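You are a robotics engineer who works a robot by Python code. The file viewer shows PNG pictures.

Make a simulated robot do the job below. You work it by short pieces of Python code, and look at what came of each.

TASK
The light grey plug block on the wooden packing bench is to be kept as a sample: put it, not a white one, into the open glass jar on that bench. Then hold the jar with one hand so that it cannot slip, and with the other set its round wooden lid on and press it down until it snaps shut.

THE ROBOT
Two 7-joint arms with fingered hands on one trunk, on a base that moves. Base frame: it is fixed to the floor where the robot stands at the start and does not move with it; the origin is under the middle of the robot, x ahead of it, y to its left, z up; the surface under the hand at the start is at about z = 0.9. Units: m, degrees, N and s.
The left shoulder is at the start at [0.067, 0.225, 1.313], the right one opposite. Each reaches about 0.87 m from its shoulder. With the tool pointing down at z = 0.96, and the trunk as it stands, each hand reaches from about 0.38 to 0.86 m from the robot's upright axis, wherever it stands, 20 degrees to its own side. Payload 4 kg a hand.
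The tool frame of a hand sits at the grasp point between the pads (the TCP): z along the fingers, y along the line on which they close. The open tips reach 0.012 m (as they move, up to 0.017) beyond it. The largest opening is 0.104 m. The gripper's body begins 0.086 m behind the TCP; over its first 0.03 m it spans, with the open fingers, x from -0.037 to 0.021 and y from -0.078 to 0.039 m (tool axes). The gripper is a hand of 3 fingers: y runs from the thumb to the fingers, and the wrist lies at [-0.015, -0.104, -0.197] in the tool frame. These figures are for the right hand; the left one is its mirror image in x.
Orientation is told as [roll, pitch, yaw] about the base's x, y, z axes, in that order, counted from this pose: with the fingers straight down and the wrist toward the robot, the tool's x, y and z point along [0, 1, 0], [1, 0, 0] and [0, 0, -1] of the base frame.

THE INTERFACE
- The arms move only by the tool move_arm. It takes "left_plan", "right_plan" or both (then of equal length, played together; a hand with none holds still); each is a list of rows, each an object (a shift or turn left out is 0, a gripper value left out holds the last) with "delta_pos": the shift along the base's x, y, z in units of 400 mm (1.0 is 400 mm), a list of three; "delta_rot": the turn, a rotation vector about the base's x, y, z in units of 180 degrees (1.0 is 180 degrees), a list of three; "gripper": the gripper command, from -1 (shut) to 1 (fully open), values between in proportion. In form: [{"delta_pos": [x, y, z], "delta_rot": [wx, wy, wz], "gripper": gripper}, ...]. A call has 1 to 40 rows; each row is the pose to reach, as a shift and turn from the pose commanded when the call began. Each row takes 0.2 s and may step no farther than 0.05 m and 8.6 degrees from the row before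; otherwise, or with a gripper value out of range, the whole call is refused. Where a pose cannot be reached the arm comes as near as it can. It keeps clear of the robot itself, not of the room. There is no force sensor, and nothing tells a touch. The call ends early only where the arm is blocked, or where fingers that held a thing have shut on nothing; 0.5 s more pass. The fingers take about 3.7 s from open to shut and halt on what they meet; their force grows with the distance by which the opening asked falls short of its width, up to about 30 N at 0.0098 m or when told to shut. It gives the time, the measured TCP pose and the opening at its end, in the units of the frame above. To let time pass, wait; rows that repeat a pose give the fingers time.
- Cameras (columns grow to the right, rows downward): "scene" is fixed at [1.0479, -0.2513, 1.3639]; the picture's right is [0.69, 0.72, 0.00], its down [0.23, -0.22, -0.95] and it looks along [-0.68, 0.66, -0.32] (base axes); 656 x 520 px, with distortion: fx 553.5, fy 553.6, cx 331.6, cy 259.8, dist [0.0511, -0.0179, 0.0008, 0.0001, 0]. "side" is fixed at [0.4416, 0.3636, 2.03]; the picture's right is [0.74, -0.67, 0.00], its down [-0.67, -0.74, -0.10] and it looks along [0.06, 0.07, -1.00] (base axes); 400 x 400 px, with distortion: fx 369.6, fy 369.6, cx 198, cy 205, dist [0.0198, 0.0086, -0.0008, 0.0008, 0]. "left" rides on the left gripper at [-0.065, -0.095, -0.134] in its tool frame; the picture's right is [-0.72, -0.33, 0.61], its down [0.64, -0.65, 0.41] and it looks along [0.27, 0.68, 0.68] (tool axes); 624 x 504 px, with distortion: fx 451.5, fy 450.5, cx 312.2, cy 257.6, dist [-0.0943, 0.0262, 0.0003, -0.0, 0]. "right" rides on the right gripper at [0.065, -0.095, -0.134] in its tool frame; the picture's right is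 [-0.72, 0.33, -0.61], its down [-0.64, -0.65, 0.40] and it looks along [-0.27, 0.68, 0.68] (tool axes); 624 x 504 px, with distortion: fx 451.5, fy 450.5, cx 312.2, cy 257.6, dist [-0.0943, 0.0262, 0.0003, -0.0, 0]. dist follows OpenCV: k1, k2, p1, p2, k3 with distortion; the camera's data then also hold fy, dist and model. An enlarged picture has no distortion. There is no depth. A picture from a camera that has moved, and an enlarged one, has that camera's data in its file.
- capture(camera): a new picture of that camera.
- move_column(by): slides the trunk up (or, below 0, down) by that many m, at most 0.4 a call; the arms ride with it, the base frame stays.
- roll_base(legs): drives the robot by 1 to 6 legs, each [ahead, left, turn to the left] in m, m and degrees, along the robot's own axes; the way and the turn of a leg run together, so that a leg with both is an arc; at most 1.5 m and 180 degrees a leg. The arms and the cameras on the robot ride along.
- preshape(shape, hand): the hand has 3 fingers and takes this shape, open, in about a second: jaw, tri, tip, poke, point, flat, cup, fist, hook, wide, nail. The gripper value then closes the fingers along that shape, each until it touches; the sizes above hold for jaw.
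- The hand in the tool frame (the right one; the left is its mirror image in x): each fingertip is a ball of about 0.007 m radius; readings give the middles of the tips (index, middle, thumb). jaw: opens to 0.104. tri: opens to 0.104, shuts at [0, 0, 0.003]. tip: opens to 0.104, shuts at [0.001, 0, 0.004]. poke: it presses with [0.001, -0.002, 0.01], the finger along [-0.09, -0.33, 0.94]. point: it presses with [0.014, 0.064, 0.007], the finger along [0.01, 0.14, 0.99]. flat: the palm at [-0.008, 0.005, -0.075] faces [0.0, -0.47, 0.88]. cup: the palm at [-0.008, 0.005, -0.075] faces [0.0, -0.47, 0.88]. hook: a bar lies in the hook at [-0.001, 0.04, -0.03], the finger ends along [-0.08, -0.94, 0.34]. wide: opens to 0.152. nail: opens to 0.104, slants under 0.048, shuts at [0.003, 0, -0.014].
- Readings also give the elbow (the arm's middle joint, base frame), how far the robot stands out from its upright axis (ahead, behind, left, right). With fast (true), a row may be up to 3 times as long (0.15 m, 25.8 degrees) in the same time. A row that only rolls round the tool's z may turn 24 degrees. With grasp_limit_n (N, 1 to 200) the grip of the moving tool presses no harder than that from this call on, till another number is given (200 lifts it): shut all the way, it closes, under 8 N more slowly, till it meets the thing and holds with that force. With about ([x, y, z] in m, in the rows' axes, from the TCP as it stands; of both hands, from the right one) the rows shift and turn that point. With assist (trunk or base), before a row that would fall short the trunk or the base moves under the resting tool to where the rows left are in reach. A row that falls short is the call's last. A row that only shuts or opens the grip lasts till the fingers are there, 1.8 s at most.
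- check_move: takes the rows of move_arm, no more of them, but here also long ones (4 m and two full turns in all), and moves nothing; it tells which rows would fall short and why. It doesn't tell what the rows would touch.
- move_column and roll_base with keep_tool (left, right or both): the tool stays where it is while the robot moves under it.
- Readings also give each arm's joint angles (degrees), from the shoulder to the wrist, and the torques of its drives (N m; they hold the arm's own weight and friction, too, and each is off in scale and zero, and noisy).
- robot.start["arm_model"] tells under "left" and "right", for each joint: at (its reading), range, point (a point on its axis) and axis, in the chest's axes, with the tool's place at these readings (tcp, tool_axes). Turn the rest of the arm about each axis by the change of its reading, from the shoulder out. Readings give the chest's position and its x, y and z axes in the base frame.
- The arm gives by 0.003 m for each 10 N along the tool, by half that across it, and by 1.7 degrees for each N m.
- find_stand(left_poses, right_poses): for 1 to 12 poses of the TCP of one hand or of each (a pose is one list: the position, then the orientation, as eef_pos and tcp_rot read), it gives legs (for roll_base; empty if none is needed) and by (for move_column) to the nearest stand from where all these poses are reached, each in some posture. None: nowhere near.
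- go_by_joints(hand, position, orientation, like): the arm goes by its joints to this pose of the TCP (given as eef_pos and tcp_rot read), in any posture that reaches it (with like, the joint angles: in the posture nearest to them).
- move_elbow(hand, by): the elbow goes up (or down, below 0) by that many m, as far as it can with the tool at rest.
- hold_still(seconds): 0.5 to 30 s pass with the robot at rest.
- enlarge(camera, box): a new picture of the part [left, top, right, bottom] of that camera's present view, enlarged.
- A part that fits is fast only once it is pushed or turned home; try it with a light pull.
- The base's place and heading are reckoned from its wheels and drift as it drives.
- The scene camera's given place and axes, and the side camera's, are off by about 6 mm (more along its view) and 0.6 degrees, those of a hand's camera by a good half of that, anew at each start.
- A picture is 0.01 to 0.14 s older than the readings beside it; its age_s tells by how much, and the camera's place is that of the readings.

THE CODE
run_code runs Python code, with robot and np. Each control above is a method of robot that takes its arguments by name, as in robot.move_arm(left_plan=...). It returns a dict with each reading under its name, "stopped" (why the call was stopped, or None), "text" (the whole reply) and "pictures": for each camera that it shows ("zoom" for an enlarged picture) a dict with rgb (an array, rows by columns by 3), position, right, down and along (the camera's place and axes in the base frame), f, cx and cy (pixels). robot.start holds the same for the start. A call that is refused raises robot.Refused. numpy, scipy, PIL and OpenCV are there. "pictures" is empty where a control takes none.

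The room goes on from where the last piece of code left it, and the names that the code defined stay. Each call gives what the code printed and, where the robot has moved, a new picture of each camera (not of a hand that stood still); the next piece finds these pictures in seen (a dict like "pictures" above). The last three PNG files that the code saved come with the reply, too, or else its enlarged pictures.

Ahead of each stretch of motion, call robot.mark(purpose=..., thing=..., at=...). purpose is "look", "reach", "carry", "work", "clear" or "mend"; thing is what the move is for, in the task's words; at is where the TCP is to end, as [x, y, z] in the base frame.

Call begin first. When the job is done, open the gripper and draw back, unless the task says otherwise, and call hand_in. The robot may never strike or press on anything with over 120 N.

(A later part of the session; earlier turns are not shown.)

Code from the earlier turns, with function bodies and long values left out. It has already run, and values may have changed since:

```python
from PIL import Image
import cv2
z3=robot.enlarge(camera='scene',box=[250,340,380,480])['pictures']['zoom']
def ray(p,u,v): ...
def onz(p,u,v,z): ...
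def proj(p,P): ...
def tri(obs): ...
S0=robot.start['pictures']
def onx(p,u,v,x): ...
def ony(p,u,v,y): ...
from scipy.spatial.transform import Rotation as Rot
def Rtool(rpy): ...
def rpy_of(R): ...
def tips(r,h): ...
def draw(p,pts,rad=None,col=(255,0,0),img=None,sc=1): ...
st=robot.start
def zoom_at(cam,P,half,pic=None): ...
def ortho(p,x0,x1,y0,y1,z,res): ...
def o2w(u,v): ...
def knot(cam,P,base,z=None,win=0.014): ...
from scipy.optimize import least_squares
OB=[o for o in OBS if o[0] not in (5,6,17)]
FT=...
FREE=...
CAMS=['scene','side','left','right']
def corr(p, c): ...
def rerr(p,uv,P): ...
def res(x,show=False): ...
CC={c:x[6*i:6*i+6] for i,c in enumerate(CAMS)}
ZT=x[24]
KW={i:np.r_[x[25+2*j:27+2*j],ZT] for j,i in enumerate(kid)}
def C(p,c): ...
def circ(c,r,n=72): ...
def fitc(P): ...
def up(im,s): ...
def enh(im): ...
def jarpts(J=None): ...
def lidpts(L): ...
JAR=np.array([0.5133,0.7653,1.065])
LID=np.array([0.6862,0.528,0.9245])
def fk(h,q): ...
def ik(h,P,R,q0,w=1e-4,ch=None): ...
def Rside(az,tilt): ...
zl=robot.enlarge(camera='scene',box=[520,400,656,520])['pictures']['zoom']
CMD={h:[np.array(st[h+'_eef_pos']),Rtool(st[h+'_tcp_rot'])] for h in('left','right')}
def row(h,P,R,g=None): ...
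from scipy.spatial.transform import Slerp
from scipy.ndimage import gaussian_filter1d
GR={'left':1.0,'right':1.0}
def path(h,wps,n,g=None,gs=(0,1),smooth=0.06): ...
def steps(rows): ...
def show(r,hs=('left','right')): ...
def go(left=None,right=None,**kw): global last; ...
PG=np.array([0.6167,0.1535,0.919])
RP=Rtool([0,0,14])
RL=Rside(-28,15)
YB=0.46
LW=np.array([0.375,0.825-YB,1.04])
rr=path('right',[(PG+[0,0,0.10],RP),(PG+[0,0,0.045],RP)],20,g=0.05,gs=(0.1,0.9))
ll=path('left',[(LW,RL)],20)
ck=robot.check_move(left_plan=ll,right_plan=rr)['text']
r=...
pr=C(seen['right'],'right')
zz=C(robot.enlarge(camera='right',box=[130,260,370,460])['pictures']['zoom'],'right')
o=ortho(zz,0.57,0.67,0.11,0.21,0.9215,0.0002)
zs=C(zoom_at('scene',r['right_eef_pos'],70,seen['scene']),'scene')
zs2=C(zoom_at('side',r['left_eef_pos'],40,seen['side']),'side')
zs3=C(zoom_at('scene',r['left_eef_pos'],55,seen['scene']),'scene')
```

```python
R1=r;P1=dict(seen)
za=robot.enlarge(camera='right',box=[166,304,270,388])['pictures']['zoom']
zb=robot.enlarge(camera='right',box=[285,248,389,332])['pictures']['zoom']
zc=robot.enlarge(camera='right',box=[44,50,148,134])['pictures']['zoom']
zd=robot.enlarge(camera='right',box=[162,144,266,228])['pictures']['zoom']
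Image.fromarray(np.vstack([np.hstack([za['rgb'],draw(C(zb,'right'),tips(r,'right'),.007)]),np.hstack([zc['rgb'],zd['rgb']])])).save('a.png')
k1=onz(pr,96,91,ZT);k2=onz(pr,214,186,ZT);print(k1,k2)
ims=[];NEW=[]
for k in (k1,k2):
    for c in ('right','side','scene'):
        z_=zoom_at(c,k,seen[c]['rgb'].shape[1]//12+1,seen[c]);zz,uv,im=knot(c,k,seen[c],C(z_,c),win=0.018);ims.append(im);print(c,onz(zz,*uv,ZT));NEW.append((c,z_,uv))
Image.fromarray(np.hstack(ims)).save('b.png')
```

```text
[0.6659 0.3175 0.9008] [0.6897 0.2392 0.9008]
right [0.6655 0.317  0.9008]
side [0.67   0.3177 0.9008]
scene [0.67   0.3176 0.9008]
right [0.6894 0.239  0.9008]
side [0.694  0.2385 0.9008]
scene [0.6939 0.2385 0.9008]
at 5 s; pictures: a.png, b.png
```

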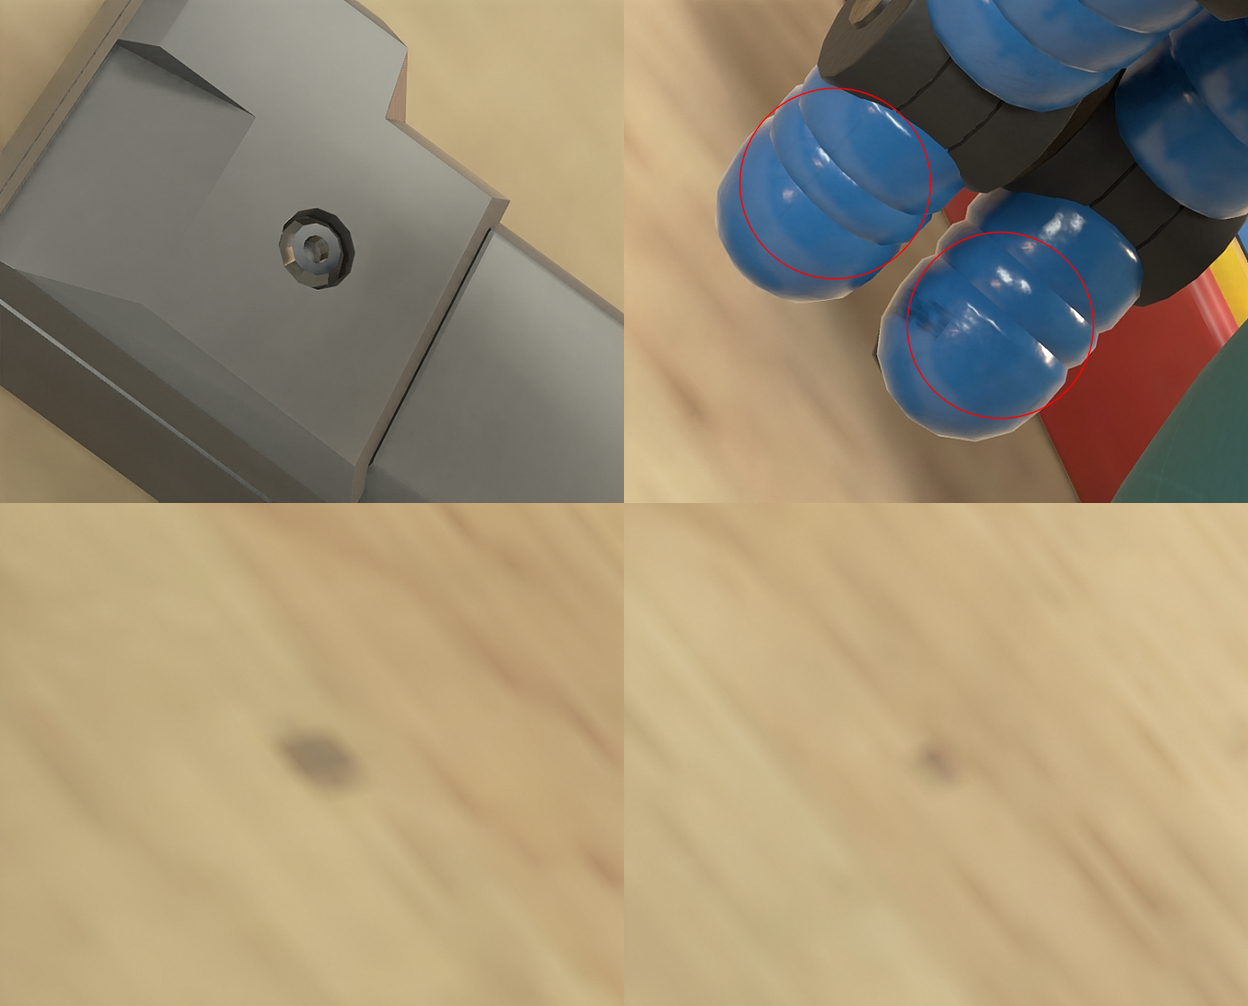

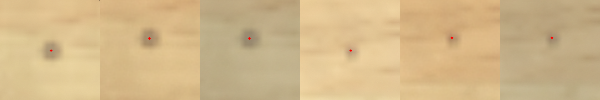

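```python
def strip(p): return {a:b for a,b in p.items() if a!='rgb'}
def uncorr(p,c):
    q=strip(p);q.update({k:S0[c][k] for k in('position','right','down','along')});return q
SN={0:st,1:R1}
# obs: (cam,snap,pic,uv,point,sigma)
O=[]
for i,c,p,uv in OB: O.append((c,0,p,uv,('k',i),.0003))
for j,(c,p,uv) in enumerate(NEW): O.append((c,1,strip(p),uv,('k',100+j//3),.0003))
for nm,f in zip(('grey','white'),FREE):
    for c,p,uv in f: O.append((c,0,strip(p),uv,('f',nm),.0004))
O.append(('right',1,strip(za),(317,249),('f','grey'),.0004))
ids=[('right',0),('right',1),('right',2),('left',0),('left',1),('left',2),('right',2),('right',0),('left',0),('left',1),('right',1),('right',0),('left',1),('left',0)]
for (c,p,uv,P,s),(h,k) in zip(FT,ids): O.append((c,0,strip(p),uv,('t',h,k),s))
O+=[('right',1,strip(zb),(187,207),('t','right',0),.0007),('right',1,strip(zb),(348,347),('t','right',1),.0007),
('scene',1,uncorr(zs,'scene'),(194,218),('t','right',2),.0008),('scene',1,uncorr(zs,'scene'),(391,321),('t','right',1),.0008),
('scene',1,uncorr(zs3,'scene'),(490,223),('t','left',0),.001),('scene',1,uncorr(zs3,'scene'),(490,273),('t','left',1),.0008),
('side',1,uncorr(zs2,'side'),(171,100),('t','left',0),.0008),('side',1,uncorr(zs2,'side'),(225,319),('t','left',2),.0008)]
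PT={('k',i):KW[i][:2] for i in KW};PT[('k',100)]=k1[:2];PT[('k',101)]=k2[:2];PT[('f','grey')]=np.array([.614,.17,.922]);PT[('f','white')]=np.array([.525,.176,.922])
STAND={0:0,1:0}
def BA(show=True):
    global CC,ZT,V
    V={('c',c):CC[c].copy() for c in CAMS};V['zt']=np.array([ZT]);V.update({k:np.array(v,float) for k,v in PT.items()})
    for s in SN:
        for h in('left','right'): V[('n',s,h)]=np.zeros(6)
    V['base']=np.zeros(3)
    keys=list(V);ix=np.cumsum([0]+[len(V[k]) for k in keys])
    def un(x): return {k:x[ix[i]:ix[i+1]] for i,k in enumerate(keys)}
    def T(v,s,h):
        n=v[('n',s,h)];p=np.array(SN[s][h+'_eef_pos']);R=Rot.from_rotvec(n[3:]).as_matrix();t=p+n[:3]-R@p
        if STAND[s]:
            b=v['base'];Rb=Rot.from_rotvec([0,0,b[2]]).as_matrix();c=np.array([0,YB,0]);R,t=Rb@R,Rb@(t-c)+c+np.r_[b[:2],0]
        return R,t
    def f(x,pr=False):
        v=un(x);r=[]
        for c in CAMS:
            s=1 if c in('scene','side') else .55
            r+=list(v[('c',c)][:3]/(np.array([.004,.004,.006])*s))+list(v[('c',c)][3:]/(np.radians(.45)*s))
        for s in SN:
            for h in('left','right'): r+=list(v[('n',s,h)]/np.r_[[.0007]*3,[np.radians(.15)]*3])
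        r+=list(v['base']/np.array([.015,.015,.02]))
        for c,s,p,uv,pt,sg in O:
            q=corr(p,v[('c',c)])
            if c in('left','right'):
                R,t=T(v,s,c);q['position']=R@q['position']+t
                for a in('right','down','along'): q[a]=R@q[a]
            if pt[0]=='k': P=np.r_[v[pt],v['zt']]
            elif pt[0]=='f': P=v[pt]
            else:
                R,t=T(v,s,pt[1]);P=R@tips(SN[s],pt[1])[pt[2]]+t
            e=rerr(q,uv,P);r+=list(e/sg)
            if pr and np.abs(e).max()>1.3*sg: print(c,s,pt,e)
        return np.array(r)
    sol=least_squares(f,np.concatenate([V[k] for k in keys]),x_scale=.001,max_nfev=8);f(sol.x,show);V=un(sol.x)
    CC={c:V[('c',c)] for c in CAMS};ZT=float(V['zt'][0])
    for k in PT: PT[k]=V[k]
    for c in CAMS: print(c,CC[c][:3],np.degrees(CC[c][3:]))
    print('zt',ZT,'cost',sol.cost,'base',V['base'][:2],np.degrees(V['base'][2]))
BA();print(PT[('f','grey')],onz(C(za,'right'),317,249,PT[('f','grey')][2]))
for s in SN:
    for h in('left','right'): print(s,h,V[('n',s,h)])
```

```text
right 0 ('t', 'right', 1) [-0.0018  0.0012]
right 0 ('t', 'right', 0) [-0.0007  0.0015]
scene 1 ('t', 'right', 2) [ 0.0012 -0.0005]
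scene [ 0.0022  0.0033 -0.0046] [0.0055 0.4491 0.1269]
side [0.0023 0.0021 0.0027] [0.2615 0.235  0.2279]
left [0.0028 0.0006 0.0027] [-0.2595  0.1118  0.0802]
right [-0.001  -0.0016 -0.0005] [ 0.1086 -0.3981  0.2434]
zt 0.9002132498298757 cost 24.037739124618096 base [0. 0.] -3.0908841312690175e-16
[0.6138 0.1714 0.9217] [0.6128 0.1719 0.9217]
0 left [ 0.0002  0.0002 -0.0007  0.0009  0.0008  0.0012]
0 right [-0.0005  0.0005  0.0002  0.0012  0.0013  0.0009]
1 left [-0.0002 -0.0001 -0.     -0.0002  0.0001  0.0011]
1 right [ 0.0004 -0.0005  0.0007  0.0018 -0.0017 -0.0005]
at 5 s; pictures: none, as the robot has not moved
```

```python
PG=np.array([0.6162,0.1558,0.9145])
robot.mark(purpose='reach',thing='light grey plug block',at=PG.tolist())
rr=path('right',[(PG,RP)],5,g=0.05)
rr+=[dict(rr[-1],gripper=-1)]
r=go(right=rr,grasp_limit_n=14)
zs=zoom_at('scene',PG+[0,0,.02],70,seen['scene'])
```

```text
t 8.5 stopped None base [0.0003, -0.0004, -0.2] chest [0.0029, 0.0022, 1.3109]
right pos [0.6159, 0.1556, 0.9164] cmd [0.6162 0.1558 0.9145] rot [0.1, -0.1, 13.8] cmd [ 0.  0. 14.] gap 0.0221 
  tips [[0.0054, 0.0186, 0.004], [-0.0108, 0.0176, 0.0038], [-0.0004, -0.0214, 0.0034]] 
  q [78.0, 6.8, -92.6, 61.3, -134.4, 52.7, -102.1] tau [16.74, 3.18, 6.33, 1.09, -0.43, -0.28, 0.21] elbow [0.3935, -0.1561, 1.2414]
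at 8 s; pictures: scene, right, side, 103_zoom.png
```

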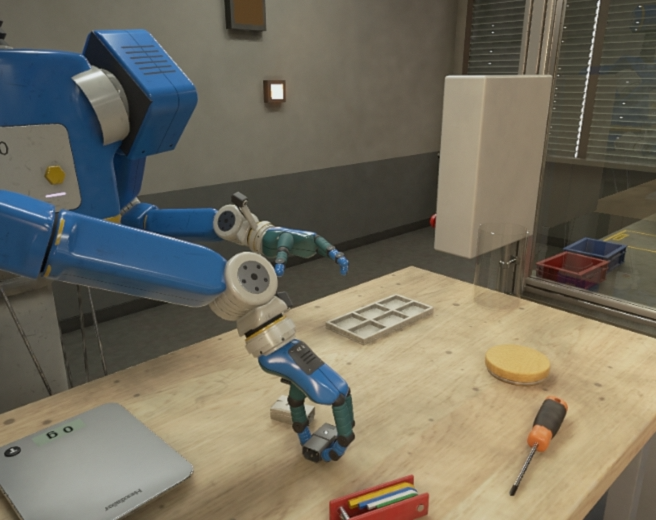

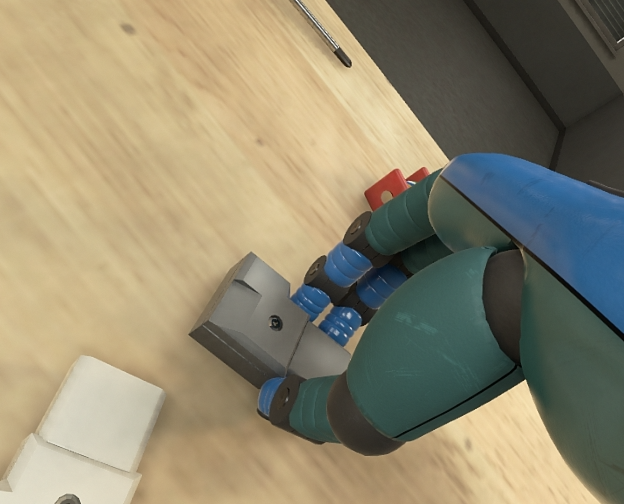

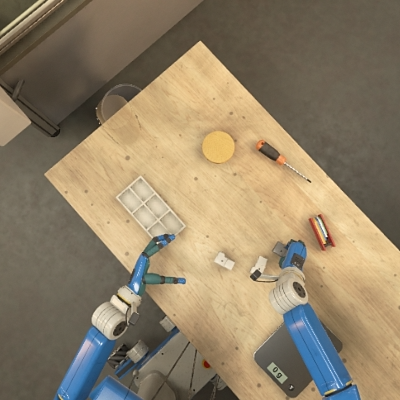

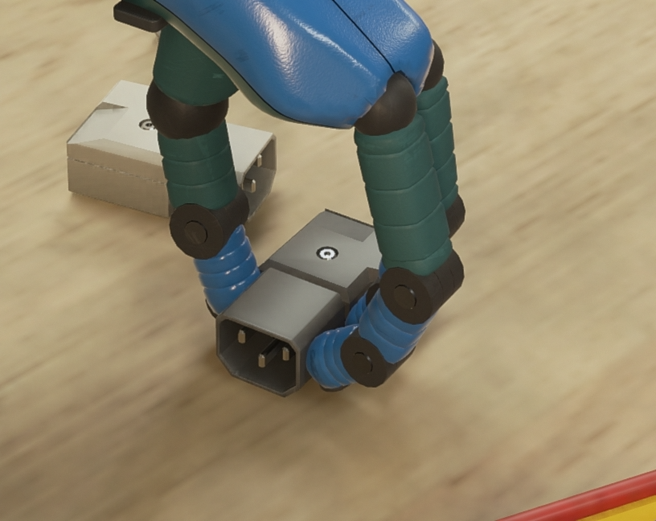

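```python
RJ=Rtool([0,0,30])
robot.mark(purpose='carry',thing='light grey plug block',at=[0.513,0.760,1.04])
rr=path('right',[(PG+[0,0,.07],RP),([0.515,0.760-YB,1.115],RJ)],13)
print(steps(rr));ck=robot.check_move(right_plan=rr)['text'];print(ck)
if 'every row is in reach' in ck:
    r=go(right=rr);print(r['stands out'])
    zs=zoom_at('scene',np.array(r['right_eef_pos'])+[0,0,.04],90,seen['scene'])
```

```text
(np.float64(0.029607046223234856), np.float64(2.160723026625017))
every row is in reach
right fingertips at the last pose, as now bent (base frame): [[0.527, 0.314, 1.113], [0.534, 0.298, 1.113], [0.496, 0.288, 1.114]]
t 10.4 stopped stopped in row 9 (right hand): the held thing left the tool; the commanded pose is now the measured one base [0.0003, -0.0004, -0.2] chest [0.0014, 0.0032, 1.3121]
right pos [0.5596, 0.235, 1.0585] cmd [0.515 0.3   1.115] rot [0.0, -0.1, 22.7] cmd [ 0.  0. 30.] gap 0.0005 
  tips [[0.0053, 0.0083, 0.0059], [-0.0108, 0.0075, 0.0041], [-0.0002, -0.0084, 0.0026]] 
  q [91.4, 6.2, -83.7, 72.2, -124.5, 63.7, -107.7] tau [16.47, 5.63, 7.24, 0.27, -0.43, -0.2, 0.23] elbow [0.3979, -0.13, 1.3187]
t: 10.4
left_eef_pos: [0.3741, 0.3653, 1.0407]
left_tcp_rot: [-74.9, -0.2, 61.9]
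left_finger_gap: 0.1037
left_shape: jaw
left_fingertips: [[-0.0068, 0.0575, 0.0027], [0.0107, 0.0595, 0.0048], [0.0005, -0.0594, 0.0018]]
left_joint angles: [-44.9, 5.6, 18.1, 136.5, 48.8, -20.8, 52.1]
left_joint torques: [-2.65, 2.72, 2.03, 6.96, 0.02, 0.79, 0.1]
left_elbow: [-0.1447, 0.2455, 1.073]
right_eef_pos: [0.5596, 0.235, 1.0585]
right_tcp_rot: [0.0, -0.1, 22.7]
right_finger_gap: 0.0005
right_shape: jaw
right_fingertips: [[0.0053, 0.0083, 0.0059], [-0.0108, 0.0075, 0.0041], [-0.0002, -0.0084, 0.0026]]
right_joint angles: [91.4, 6.2, -83.7, 72.2, -124.5, 63.7, -107.7]
right_joint torques: [16.47, 5.63, 7.24, 0.27, -0.43, -0.2, 0.23]
right_elbow: [0.3979, -0.13, 1.3187]
right joints allow a turn about the tool's z of: [40.0, -40.0]
trunk travel left (down, up): [-0.728, 0.212]
robot x, y, heading: [0.0003, -0.0004, -0.2]
stands out: [0.611, 0.308, 0.452, 0.31]
chest position: [0.0014, 0.0032, 1.3121]
chest axes: [[1.0, -0.0001, -0.0011], [0.0001, 1.0, -0.0023], [0.0011, 0.0023, 1.0]]
stopped in row 9 (right hand): the held thing left the tool; the commanded pose is now the measured one
[0.611, 0.308, 0.452, 0.31]
at 10 s; pictures: scene, right, side, 107_zoom.png
```

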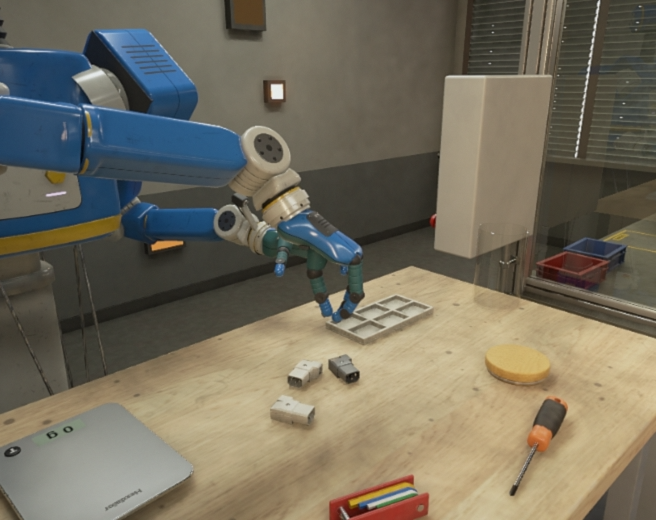

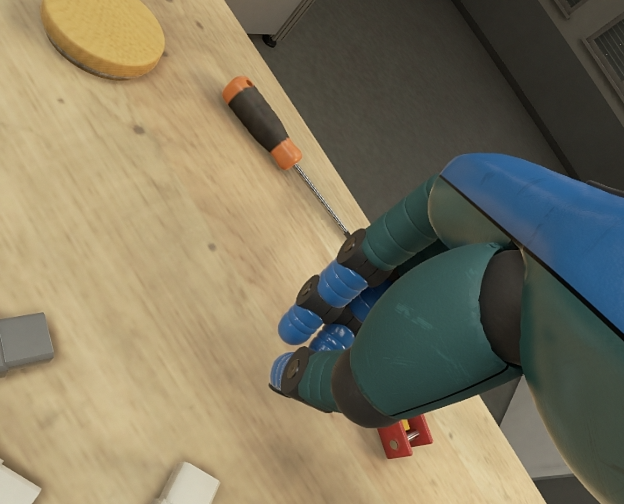

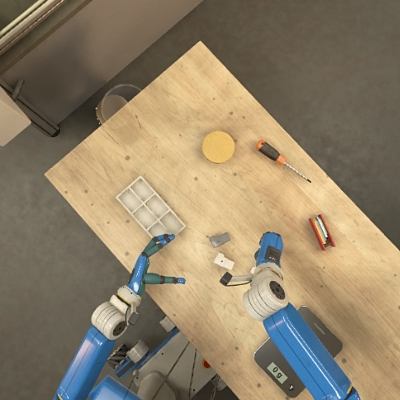

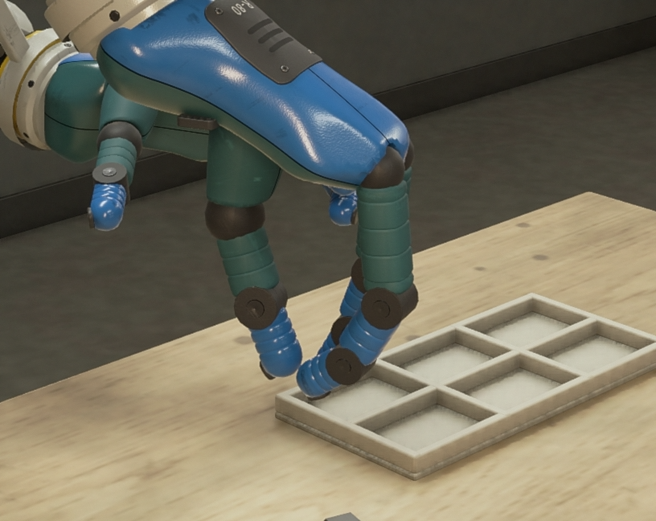

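```python
CMD['right']=[np.array(r['right_eef_pos']),Rtool(r['right_tcp_rot'])]
R2=r
import os,glob
fs=sorted(glob.glob('*.png'));print(fs[-16:])
for f in fs[-14:-3]: print(f,Image.open(f).info)
Pn=onz(C(seen['side'],'side'),219,240,0.92);print(Pn)
y1=zoom_at('scene',Pn,55,seen['scene']);y2=zoom_at('side',Pn,34,seen['side']);y3=robot.enlarge(camera='right',box=[0,300,104,384])['pictures']['zoom']
lp=robot.capture(camera='left')['pictures']['left']
Image.fromarray(up(y1['rgb'],2)).save('a.png');Image.fromarray(up(y2['rgb'],3)).save('b.png');Image.fromarray(np.hstack([y3['rgb'],lp['rgb'][:503]])).save('c.png')
```

```text
['a.png', 'b.png', 'c.png']
[0.4952 0.3199 0.92  ]
at 10 s; pictures: a.png, b.png, c.png
```

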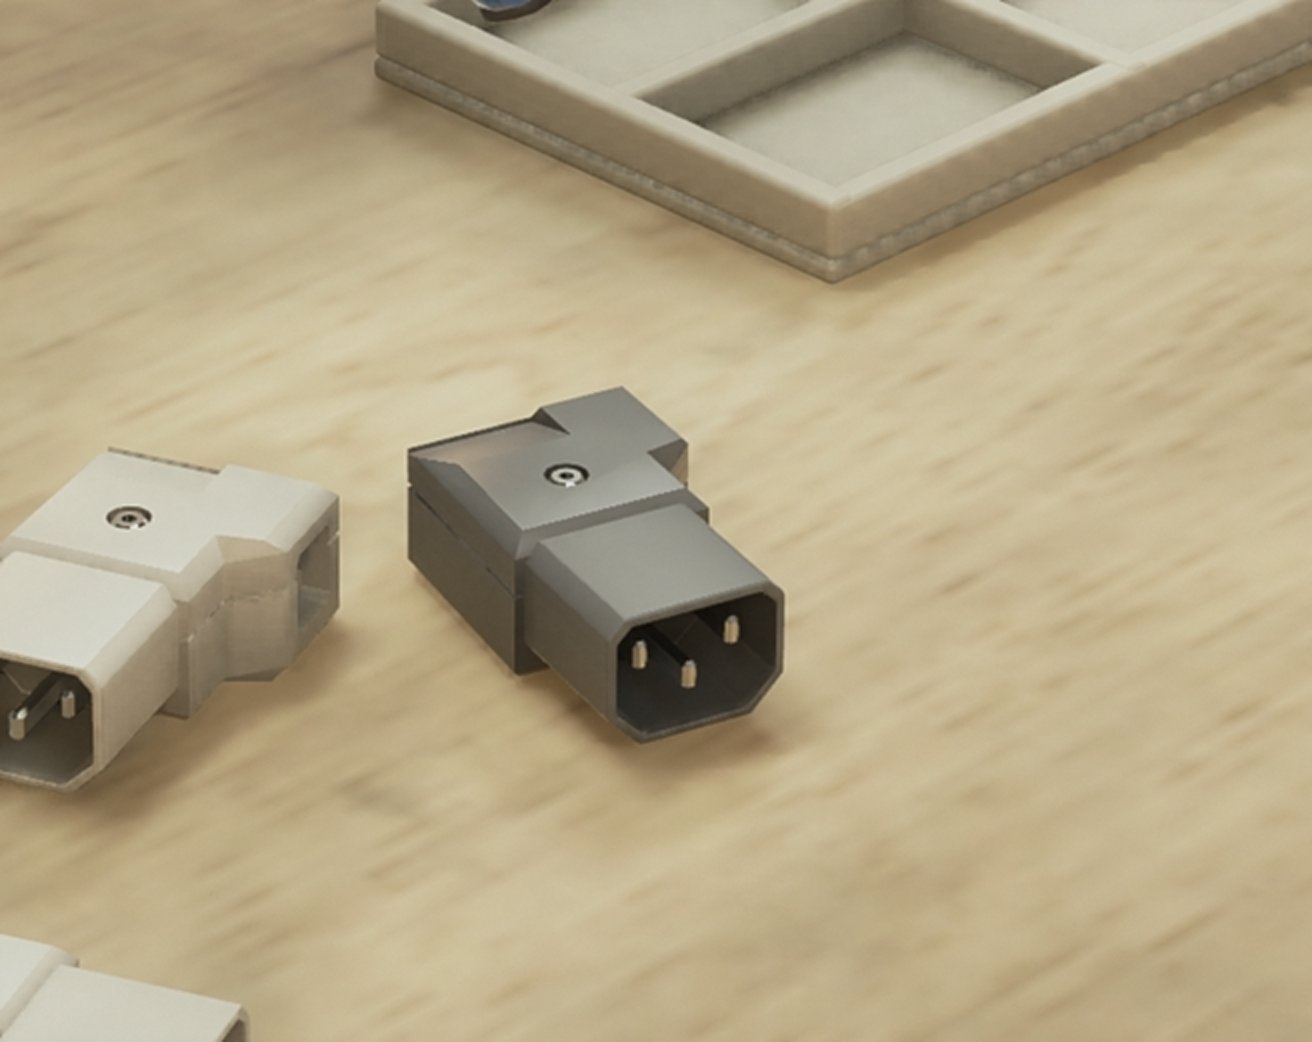

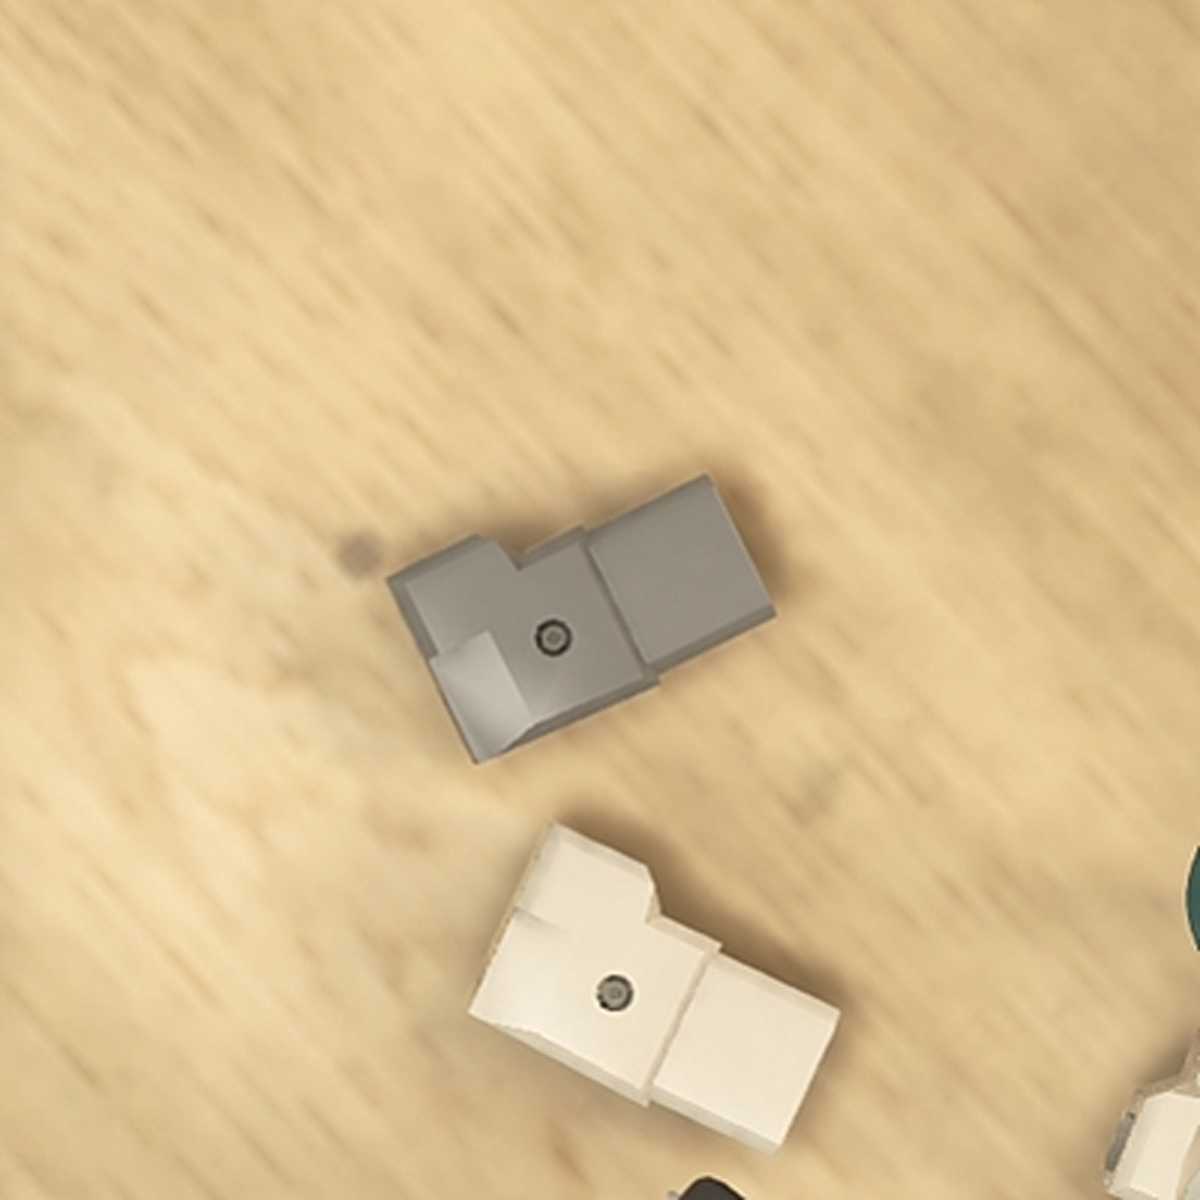

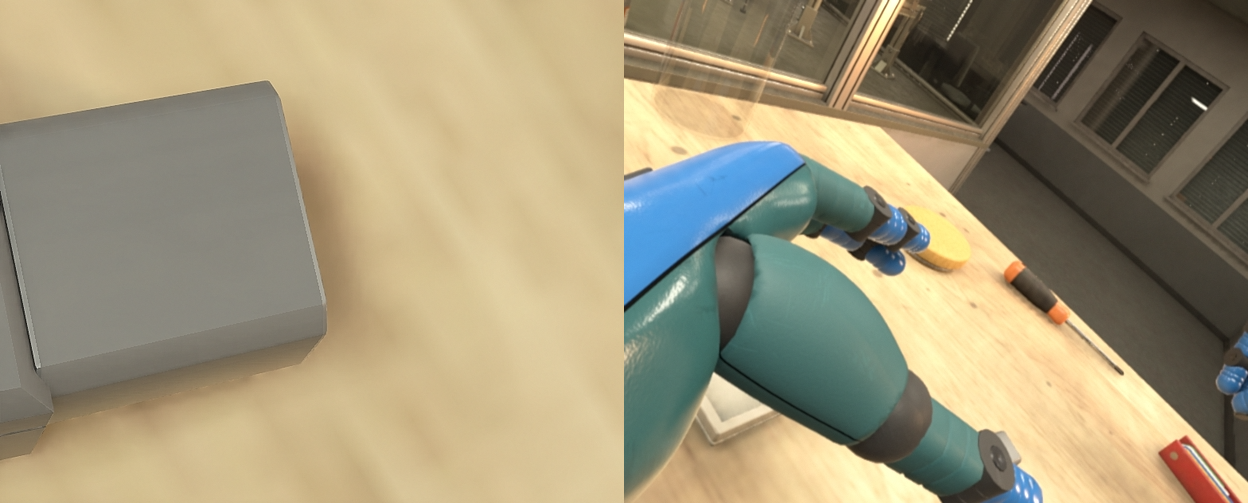

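```python
def handcam(pos,rpy,h='right'):
    p=strip(S0[h]);Ra=Rtool(st[h+'_tcp_rot']);Rb=Rtool(rpy);D=Rb@Ra.T
    p['position']=D@(p['position']-np.array(st[h+'_eef_pos']))+pos
    for a in('right','down','along'): p[a]=D@p[a]
    return C(p,h)
hc=handcam(np.array([0.6159,0.1556,0.9164]),[0.1,-0.1,13.8])
zg=C(zoom_at('scene',PG+[0,0,.02],70,seen['scene']),'scene')
print('screw in grip',tri([(hc,276,322),(zg,327,253)]),'before',PT[('f','grey')])
print('rear bottom corner',onz(hc,190,333,0.902),onz(C(P1['right'],'right'),149,354,0.902))
print('prot corner',onz(hc,251,252,0.921),onz(C(P1['right'],'right'),200,286,0.921))
z3c=C(z3,'scene');print('pin before',onz(z3c,328,439,0.909),'in grip',onz(zg,262,359,0.909))
y1c,y2c=C(y1,'scene'),C(y2,'side')
h2=lambda u,v:((u+.5)/2-.5,(v+.5)/2-.5);h3=lambda u,v:((u+.5)/3-.5,(v+.5)/3-.5)
print('screw now',tri([(y1c,*h2(566,475)),(y2c,*h3(553,637))]))
print('white now',tri([(y1c,*h2(129,517)),(y2c,*h3(614,993))]),'before',onz(z3c,292.5,96,0.9217))
OUT=np.array([onz(y2c,*h3(*q),0.919) for q in [(475,765),(660,684),(653,671),(777,615),(709,474),(587,530),(583,524),(525,551),(482,533),(386,579)]])
WH=np.array([onz(y2c,*h3(*q),0.919) for q in [(553,822),(645,865),(663,913),(722,943),(841,1011),(774,1153),(648,1106),(468,1013)]])
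u_=OUT[1]-OUT[0];u_=(OUT[3]-OUT[2]+OUT[4]-OUT[5]+u_);u_/=np.linalg.norm(u_);w_=np.array([-u_[1],u_[0],0]);print(u_,np.degrees(np.arctan2(u_[1],u_[0])))
print(OUT[0]);print(np.c_[(OUT-OUT[0])@u_,(OUT-OUT[0])@w_]);print(np.c_[(WH-OUT[0])@u_,(WH-OUT[0])@w_])
zw=robot.enlarge(camera='scene',box=[250,340,380,480])['pictures']['zoom']
Image.fromarray(np.hstack([z3['rgb'],zw['rgb']])).save('a.png')
```

```text
screw in grip (array([0.6097, 0.1716, 0.9229]), [np.float64(0.0010144334000335433), np.float64(0.0010144334000335943)]) before [0.6138 0.1714 0.9217]
rear bottom corner [0.5932 0.1887 0.902 ] [0.5951 0.1886 0.902 ]
prot corner [0.6242 0.1977 0.921 ] [0.6263 0.1978 0.921 ]
pin before [0.6234 0.1384 0.909 ] in grip [0.6169 0.1391 0.909 ]
screw now (array([0.4913, 0.3192, 0.9216]), [np.float64(6.572474100740932e-05), np.float64(6.572474100744977e-05)])
white now (array([0.4584, 0.2688, 0.9217]), [np.float64(3.515379942687888e-06), np.float64(3.515379942747021e-06)]) before [0.4605 0.2686 0.9217]
[ 0.9476 -0.3194  0.    ] -18.627116486154648
[0.4671 0.3123 0.919 ]
[[ 0.      0.    ]
 [ 0.0341 -0.0003]
 [ 0.034   0.0022]
 [ 0.057   0.0022]
 [ 0.0563  0.0286]
 [ 0.0335  0.0284]
 [ 0.0333  0.0295]
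 [ 0.0225  0.0294]
 [ 0.0171  0.0351]
 [-0.0009  0.0346]]
[[ 0.0081 -0.014 ]
 [ 0.0193 -0.0269]
 [ 0.0188 -0.0354]
 [ 0.0258 -0.044 ]
 [ 0.0394 -0.0625]
 [ 0.0193 -0.0793]
 [ 0.0032 -0.0637]
 [-0.018  -0.0373]]
at 10 s; pictures: a.png
```

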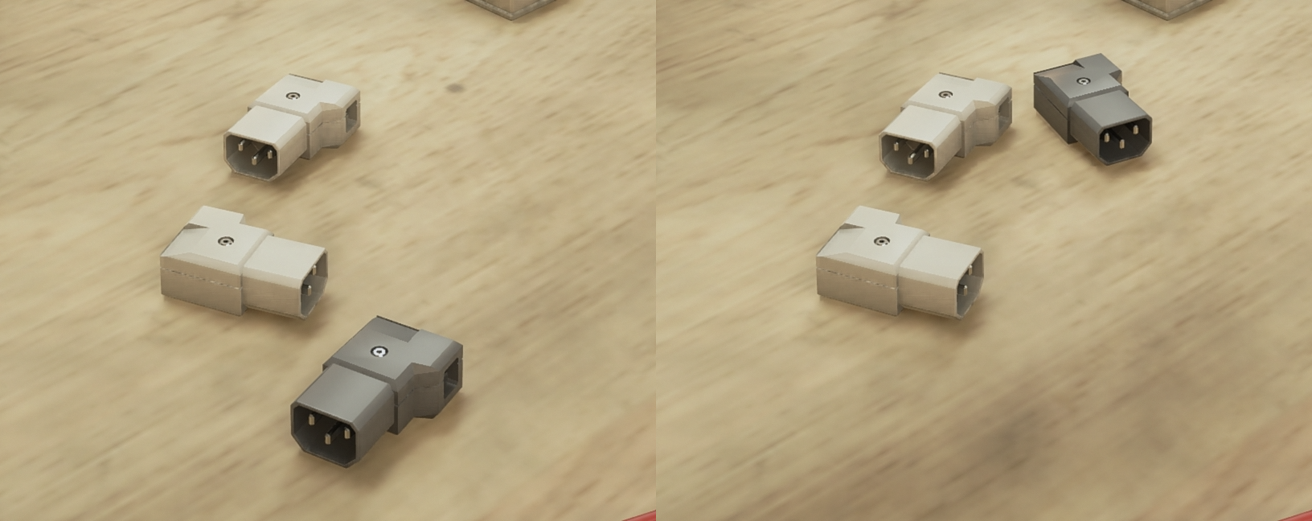

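```python
RP=Rtool([0,0,71.4])
PG=OUT[0]+0.019*u_+0.0175*w_;PG[2]=0.9135;print(PG)
GR['right']=-1
rr=path('right',[(PG+0.006*u_+[0,0,0.075],RP),(PG+0.006*u_+[0,0,0.035],RP)],12,g=-0.13,gs=(0,0.8))
print(steps(rr));ck=robot.check_move(right_plan=rr)['text'];print(ck)
if 'every row is in reach' in ck:
    robot.mark(purpose='mend',thing='light grey plug block',at=PG.tolist())
    r=go(right=rr)
    zz=C(robot.enlarge(camera='right',box=[130,260,370,460])['pictures']['zoom'],'right')
    o=ortho(zz,0.44,0.54,0.27,0.37,0.9205,0.0002)
    for t in tips(r,'right'):
        t=t-0.006*u_;cv2.circle(o,(int((0.37-t[1])/.0002),int((0.54-t[0])/.0002)),35,(255,0,0),1)
    for t in np.vstack([OUT,WH]): cv2.circle(o,(int((0.37-t[1])/.0002),int((0.54-t[0])/.0002)),2,(0,0,255),-1)
    zs=C(zoom_at('scene',r['right_eef_pos'],60,seen['scene']),'scene')
    Image.fromarray(o).save('a.png');Image.fromarray(draw(zs,tips(r,'right'),.007)).save('b.png')
```

```text
[0.4907 0.3228 0.9135]
(np.float64(0.019866781669389048), np.float64(6.182782153740571))
right hand would fall short: row 11, 12 (row 11: joint 7 at its end (1 is at the shoulder); short by 0.014 m and 0.0 degrees; another posture of the arm reaches the last pose; with assist the robot looks for a place from which the rows are in reach)
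right fingertips at the last pose, as now bent (base frame): [[0.493, 0.33, 0.944], [0.509, 0.324, 0.945], [0.494, 0.312, 0.946]]
at 10 s; pictures: scene, side
```

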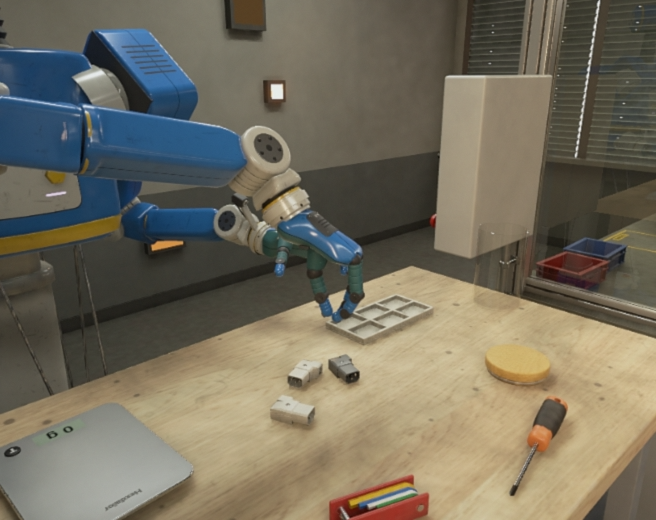

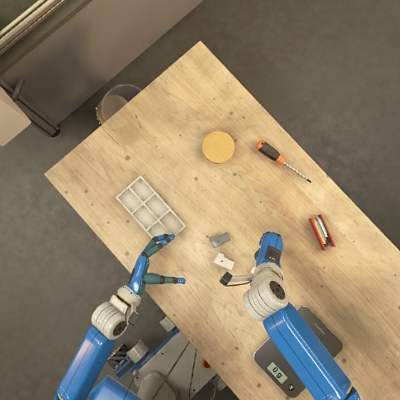

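```python
qn=np.array(r['right_joint angles'])
for yb in [0,0.46]:
    for lx,ly in [(0,0),(0,8),(0,-8),(8,0),(-8,0)]:
        Rt=RP@Rot.from_euler('xy',[lx,ly],degrees=True).as_matrix();P=PG-[0,yb,0]
        q=qn.copy();Pa=CMD['right'][0];Ra=CMD['right'][1];rv=Rot.from_matrix(Rt@Ra.T).as_rotvec()
        for s in np.linspace(0,1,8)[1:]: q,e,pts=ik('right',Pa+(P-Pa)*s,Rot.from_rotvec(rv*s).as_matrix()@Ra,q)
        print(yb,lx,ly,q.round(),round(e,4),pts[3],robot.check_move(right_plan=path('right',[(P+[0,0,.07],Rt),(P,Rt)],20))['text'].split('\n')[0])
```

```text
0 0 0 [  84.  -12. -100.   46.  -90.   27. -172.] 0.0093 [ 0.3537 -0.056   1.2458] right hand would fall short: row 16, 17, 18, 19, 20 (row 16: joint 7 at its end (1 is at the shoulder); short by 0.006 m and 0.0 degrees; another posture of the arm reaches the last pose; with assist the robot looks for a place from which the rows are in reach)
0 0 8 [  81.   -8.  -96.   50.  -90.   28. -172.] 0.0281 [ 0.3618 -0.0754  1.2365] right hand would fall short: row 14, 15, 16, 17, 18, 19, 20 (row 14: joint 7 at its end (1 is at the shoulder); short by 0.006 m and 2.0 degrees; another posture of the arm reaches the last pose; with assist the robot looks for a place from which the rows are in reach)
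0 0 -8 [  79.  -13.  -93.   46. -112.   34. -166.] 0.0 [ 0.3464 -0.0551  1.227 ] every row is in reach
0 8 0 [  85.  -15.  -98.   43.  -90.   36. -172.] 0.0236 [ 0.3446 -0.0407  1.249 ] right hand would fall short: row 14, 15, 16, 17, 18, 19, 20 (row 14: joint 7 at its end (1 is at the shoulder); short by 0.005 m and 2.0 degrees; the last pose is in reach with the trunk moved by -0.1 m; with assist the robot looks for a place from which the rows are in reach)
0 -8 0 [  76.   -8.  -92.   50. -105.   24. -171.] 0.0 [ 0.3586 -0.085   1.215 ] every row is in reach
0.46 0 0 [  96.   50. -138.  104. -125.   -9. -148.] 0.0 [ 0.3694 -0.3681  1.3877] every row is in reach
0.46 0 8 [ 100.   43. -147.   97. -131.  -23. -131.] 0.0 [ 0.3848 -0.3299  1.3969] every row is in reach
0.46 0 -8 [  84.   60. -121.  110. -140.    7. -148.] 0.0 [ 0.3395 -0.4215  1.3481] every row is in reach
0.46 8 0 [ 104.   40. -147.  103. -118.   -9. -145.] 0.0 [ 0.3875 -0.3086  1.4161] every row is in reach
0.46 -8 0 [  85.   59. -126.  103. -144.  -10. -139.] 0.0 [ 0.3413 -0.4191  1.3493] every row is in reach
at 10 s; pictures: scene, side
```

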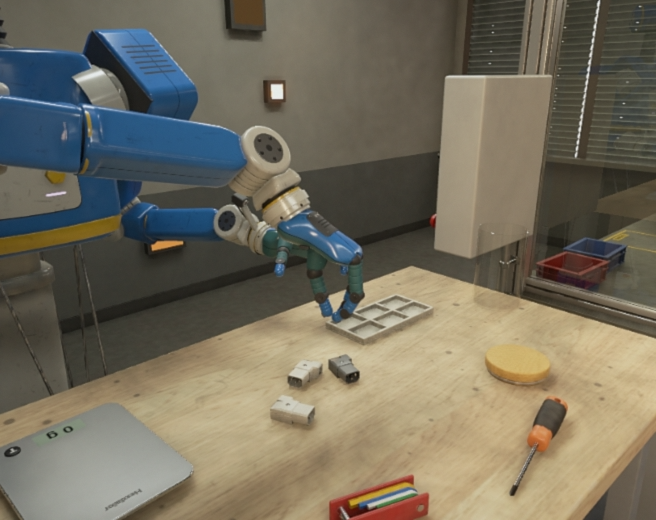

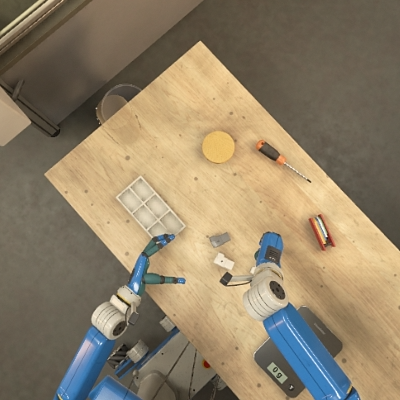

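```python
RP=Rtool([0,0,71.4])@Rot.from_euler('y',-8,degrees=True).as_matrix()
rr=path('right',[(PG+0.012*u_+[0,0,0.075],RP),(PG+0.006*u_+[0,0,0.035],RP)],12,g=-0.13,gs=(0,0.8))
print(steps(rr));ck=robot.check_move(right_plan=rr)['text'];print(ck)
if 'every row is in reach' in ck:
    robot.mark(purpose='mend',thing='light grey plug block',at=PG.tolist())
    r=go(right=rr)
    zz=C(robot.enlarge(camera='right',box=[130,260,370,460])['pictures']['zoom'],'right')
    o=ortho(zz,0.44,0.54,0.27,0.37,0.9205,0.0002)
    for t in tips(r,'right'):
        t=t-0.006*u_;cv2.circle(o,(int((0.37-t[1])/.0002),int((0.54-t[0])/.0002)),35,(255,0,0),1)
    for t in np.vstack([OUT,WH]): cv2.circle(o,(int((0.37-t[1])/.0002),int((0.54-t[0])/.0002)),2,(0,0,255),-1)
    zs=C(zoom_at('scene',r['right_eef_pos'],60,seen['scene']),'scene')
    Image.fromarray(o).save('a.png');Image.fromarray(draw(zs,tips(r,'right'),.007)).save('b.png')
```

```text
(np.float64(0.020414995105837823), np.float64(6.258778523699834))
every row is in reach
right fingertips at the last pose, as now bent (base frame): [[0.494, 0.33, 0.943], [0.509, 0.324, 0.946], [0.494, 0.312, 0.946]]
t 13.3 stopped None base [0.0003, -0.0004, -0.2] chest [0.0019, 0.0028, 1.3121]
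right pos [0.4967, 0.3207, 0.9479] cmd [0.4964 0.3209 0.9485] rot [-7.9, 0.1, 71.3] cmd [-8.   0.  71.4] gap 0.0434 
  tips [[0.0052, 0.0286, 0.0036], [-0.0108, 0.0291, 0.0037], [-0.0011, -0.031, 0.0028]] 
  q [83.8, -9.2, -91.1, 52.9, -110.6, 36.1, -163.6] tau [14.42, 2.57, 5.96, 0.56, -0.18, -0.66, 0.27] elbow [0.3619, -0.0671, 1.2496]
at 13 s; pictures: scene, right, side, a.png, b.png
```

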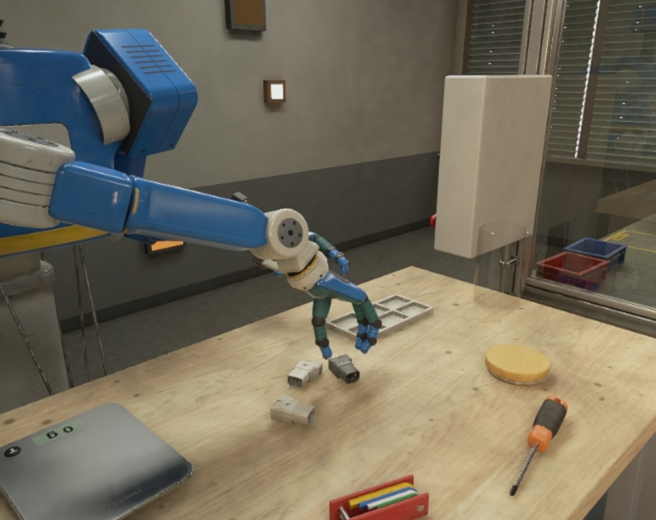

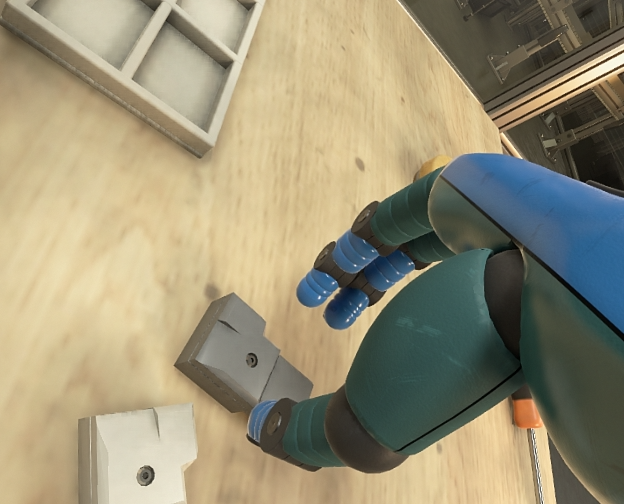

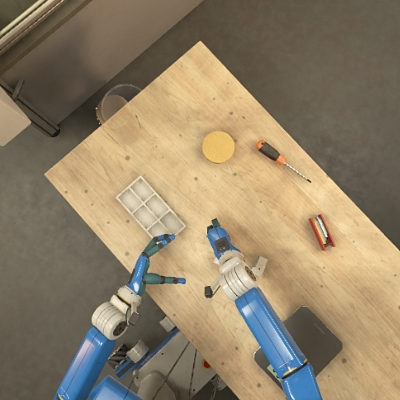

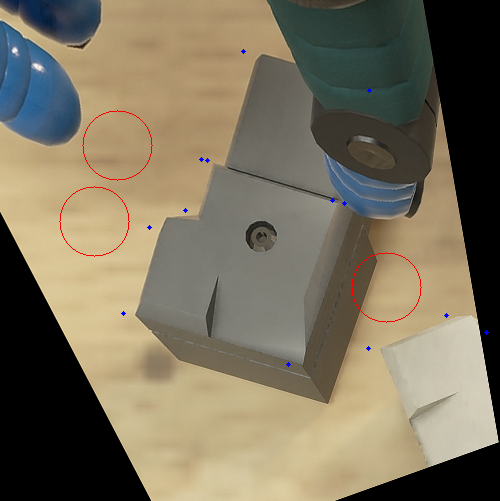

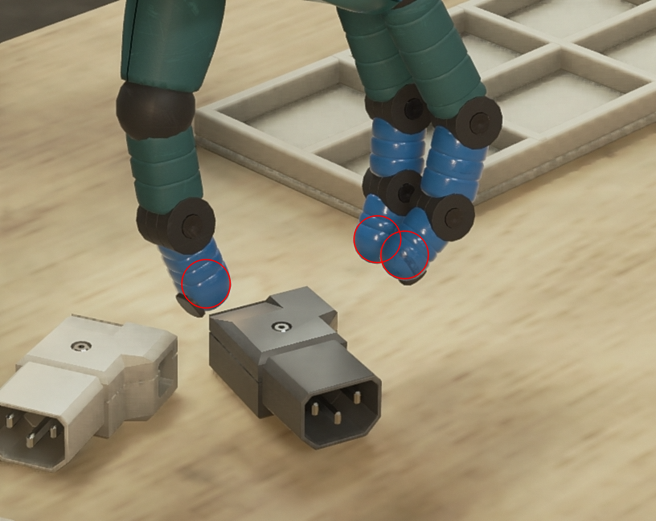

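```python
R3=r;P3=dict(seen)
zq=robot.enlarge(camera='right',box=[200,318,304,402])['pictures']['zoom'];zq2=robot.enlarge(camera='right',box=[94,420,198,504])['pictures']['zoom']
PG=OUT[0]+0.018*u_+0.0186*w_;PG[2]=0.9145
rr=path('right',[(PG+0.003*u_+[0,0,0.008],RP),(PG,RP)],5)
rr+=[dict(rr[-1],gripper=-1)]
ck=robot.check_move(right_plan=rr)['text'];print(ck)
if 'every row is in reach' in ck:
    r=go(right=rr,grasp_limit_n=8)
    g1=robot.enlarge(camera='right',box=[190,250,390,430])['pictures']['zoom']
    zs=zoom_at('scene',PG+[0,0,.02],55,seen['scene'])
    Image.fromarray(np.hstack([g1['rgb'],zs['rgb'][:g1['rgb'].shape[0]]])).save('a.png')
    Image.fromarray(np.hstack([zq['rgb'],zq2['rgb']])).save('b.png')
```

```text
every row is in reach
right fingertips at the last pose, as now bent (base frame): [[0.494, 0.353, 0.91], [0.51, 0.348, 0.912], [0.482, 0.294, 0.912]]
t 16.0 stopped None base [0.0003, -0.0004, -0.2] chest [0.0017, 0.0028, 1.3121]
right pos [0.4901, 0.3228, 0.9138] cmd [0.4901 0.3242 0.9145] rot [-7.9, 0.1, 71.3] cmd [-8.   0.  71.4] gap 0.0277 
  tips [[0.0058, 0.0208, 0.0045], [-0.0117, 0.018, 0.0042], [0.0002, -0.0254, 0.0022]] 
  q [80.5, -12.6, -93.5, 47.9, -111.6, 33.4, -164.4] tau [14.11, 2.22, 5.77, 0.94, -0.12, -0.59, 0.25] elbow [0.3469, -0.0563, 1.232]
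at 16 s; pictures: scene, right, side, a.png, b.png
```

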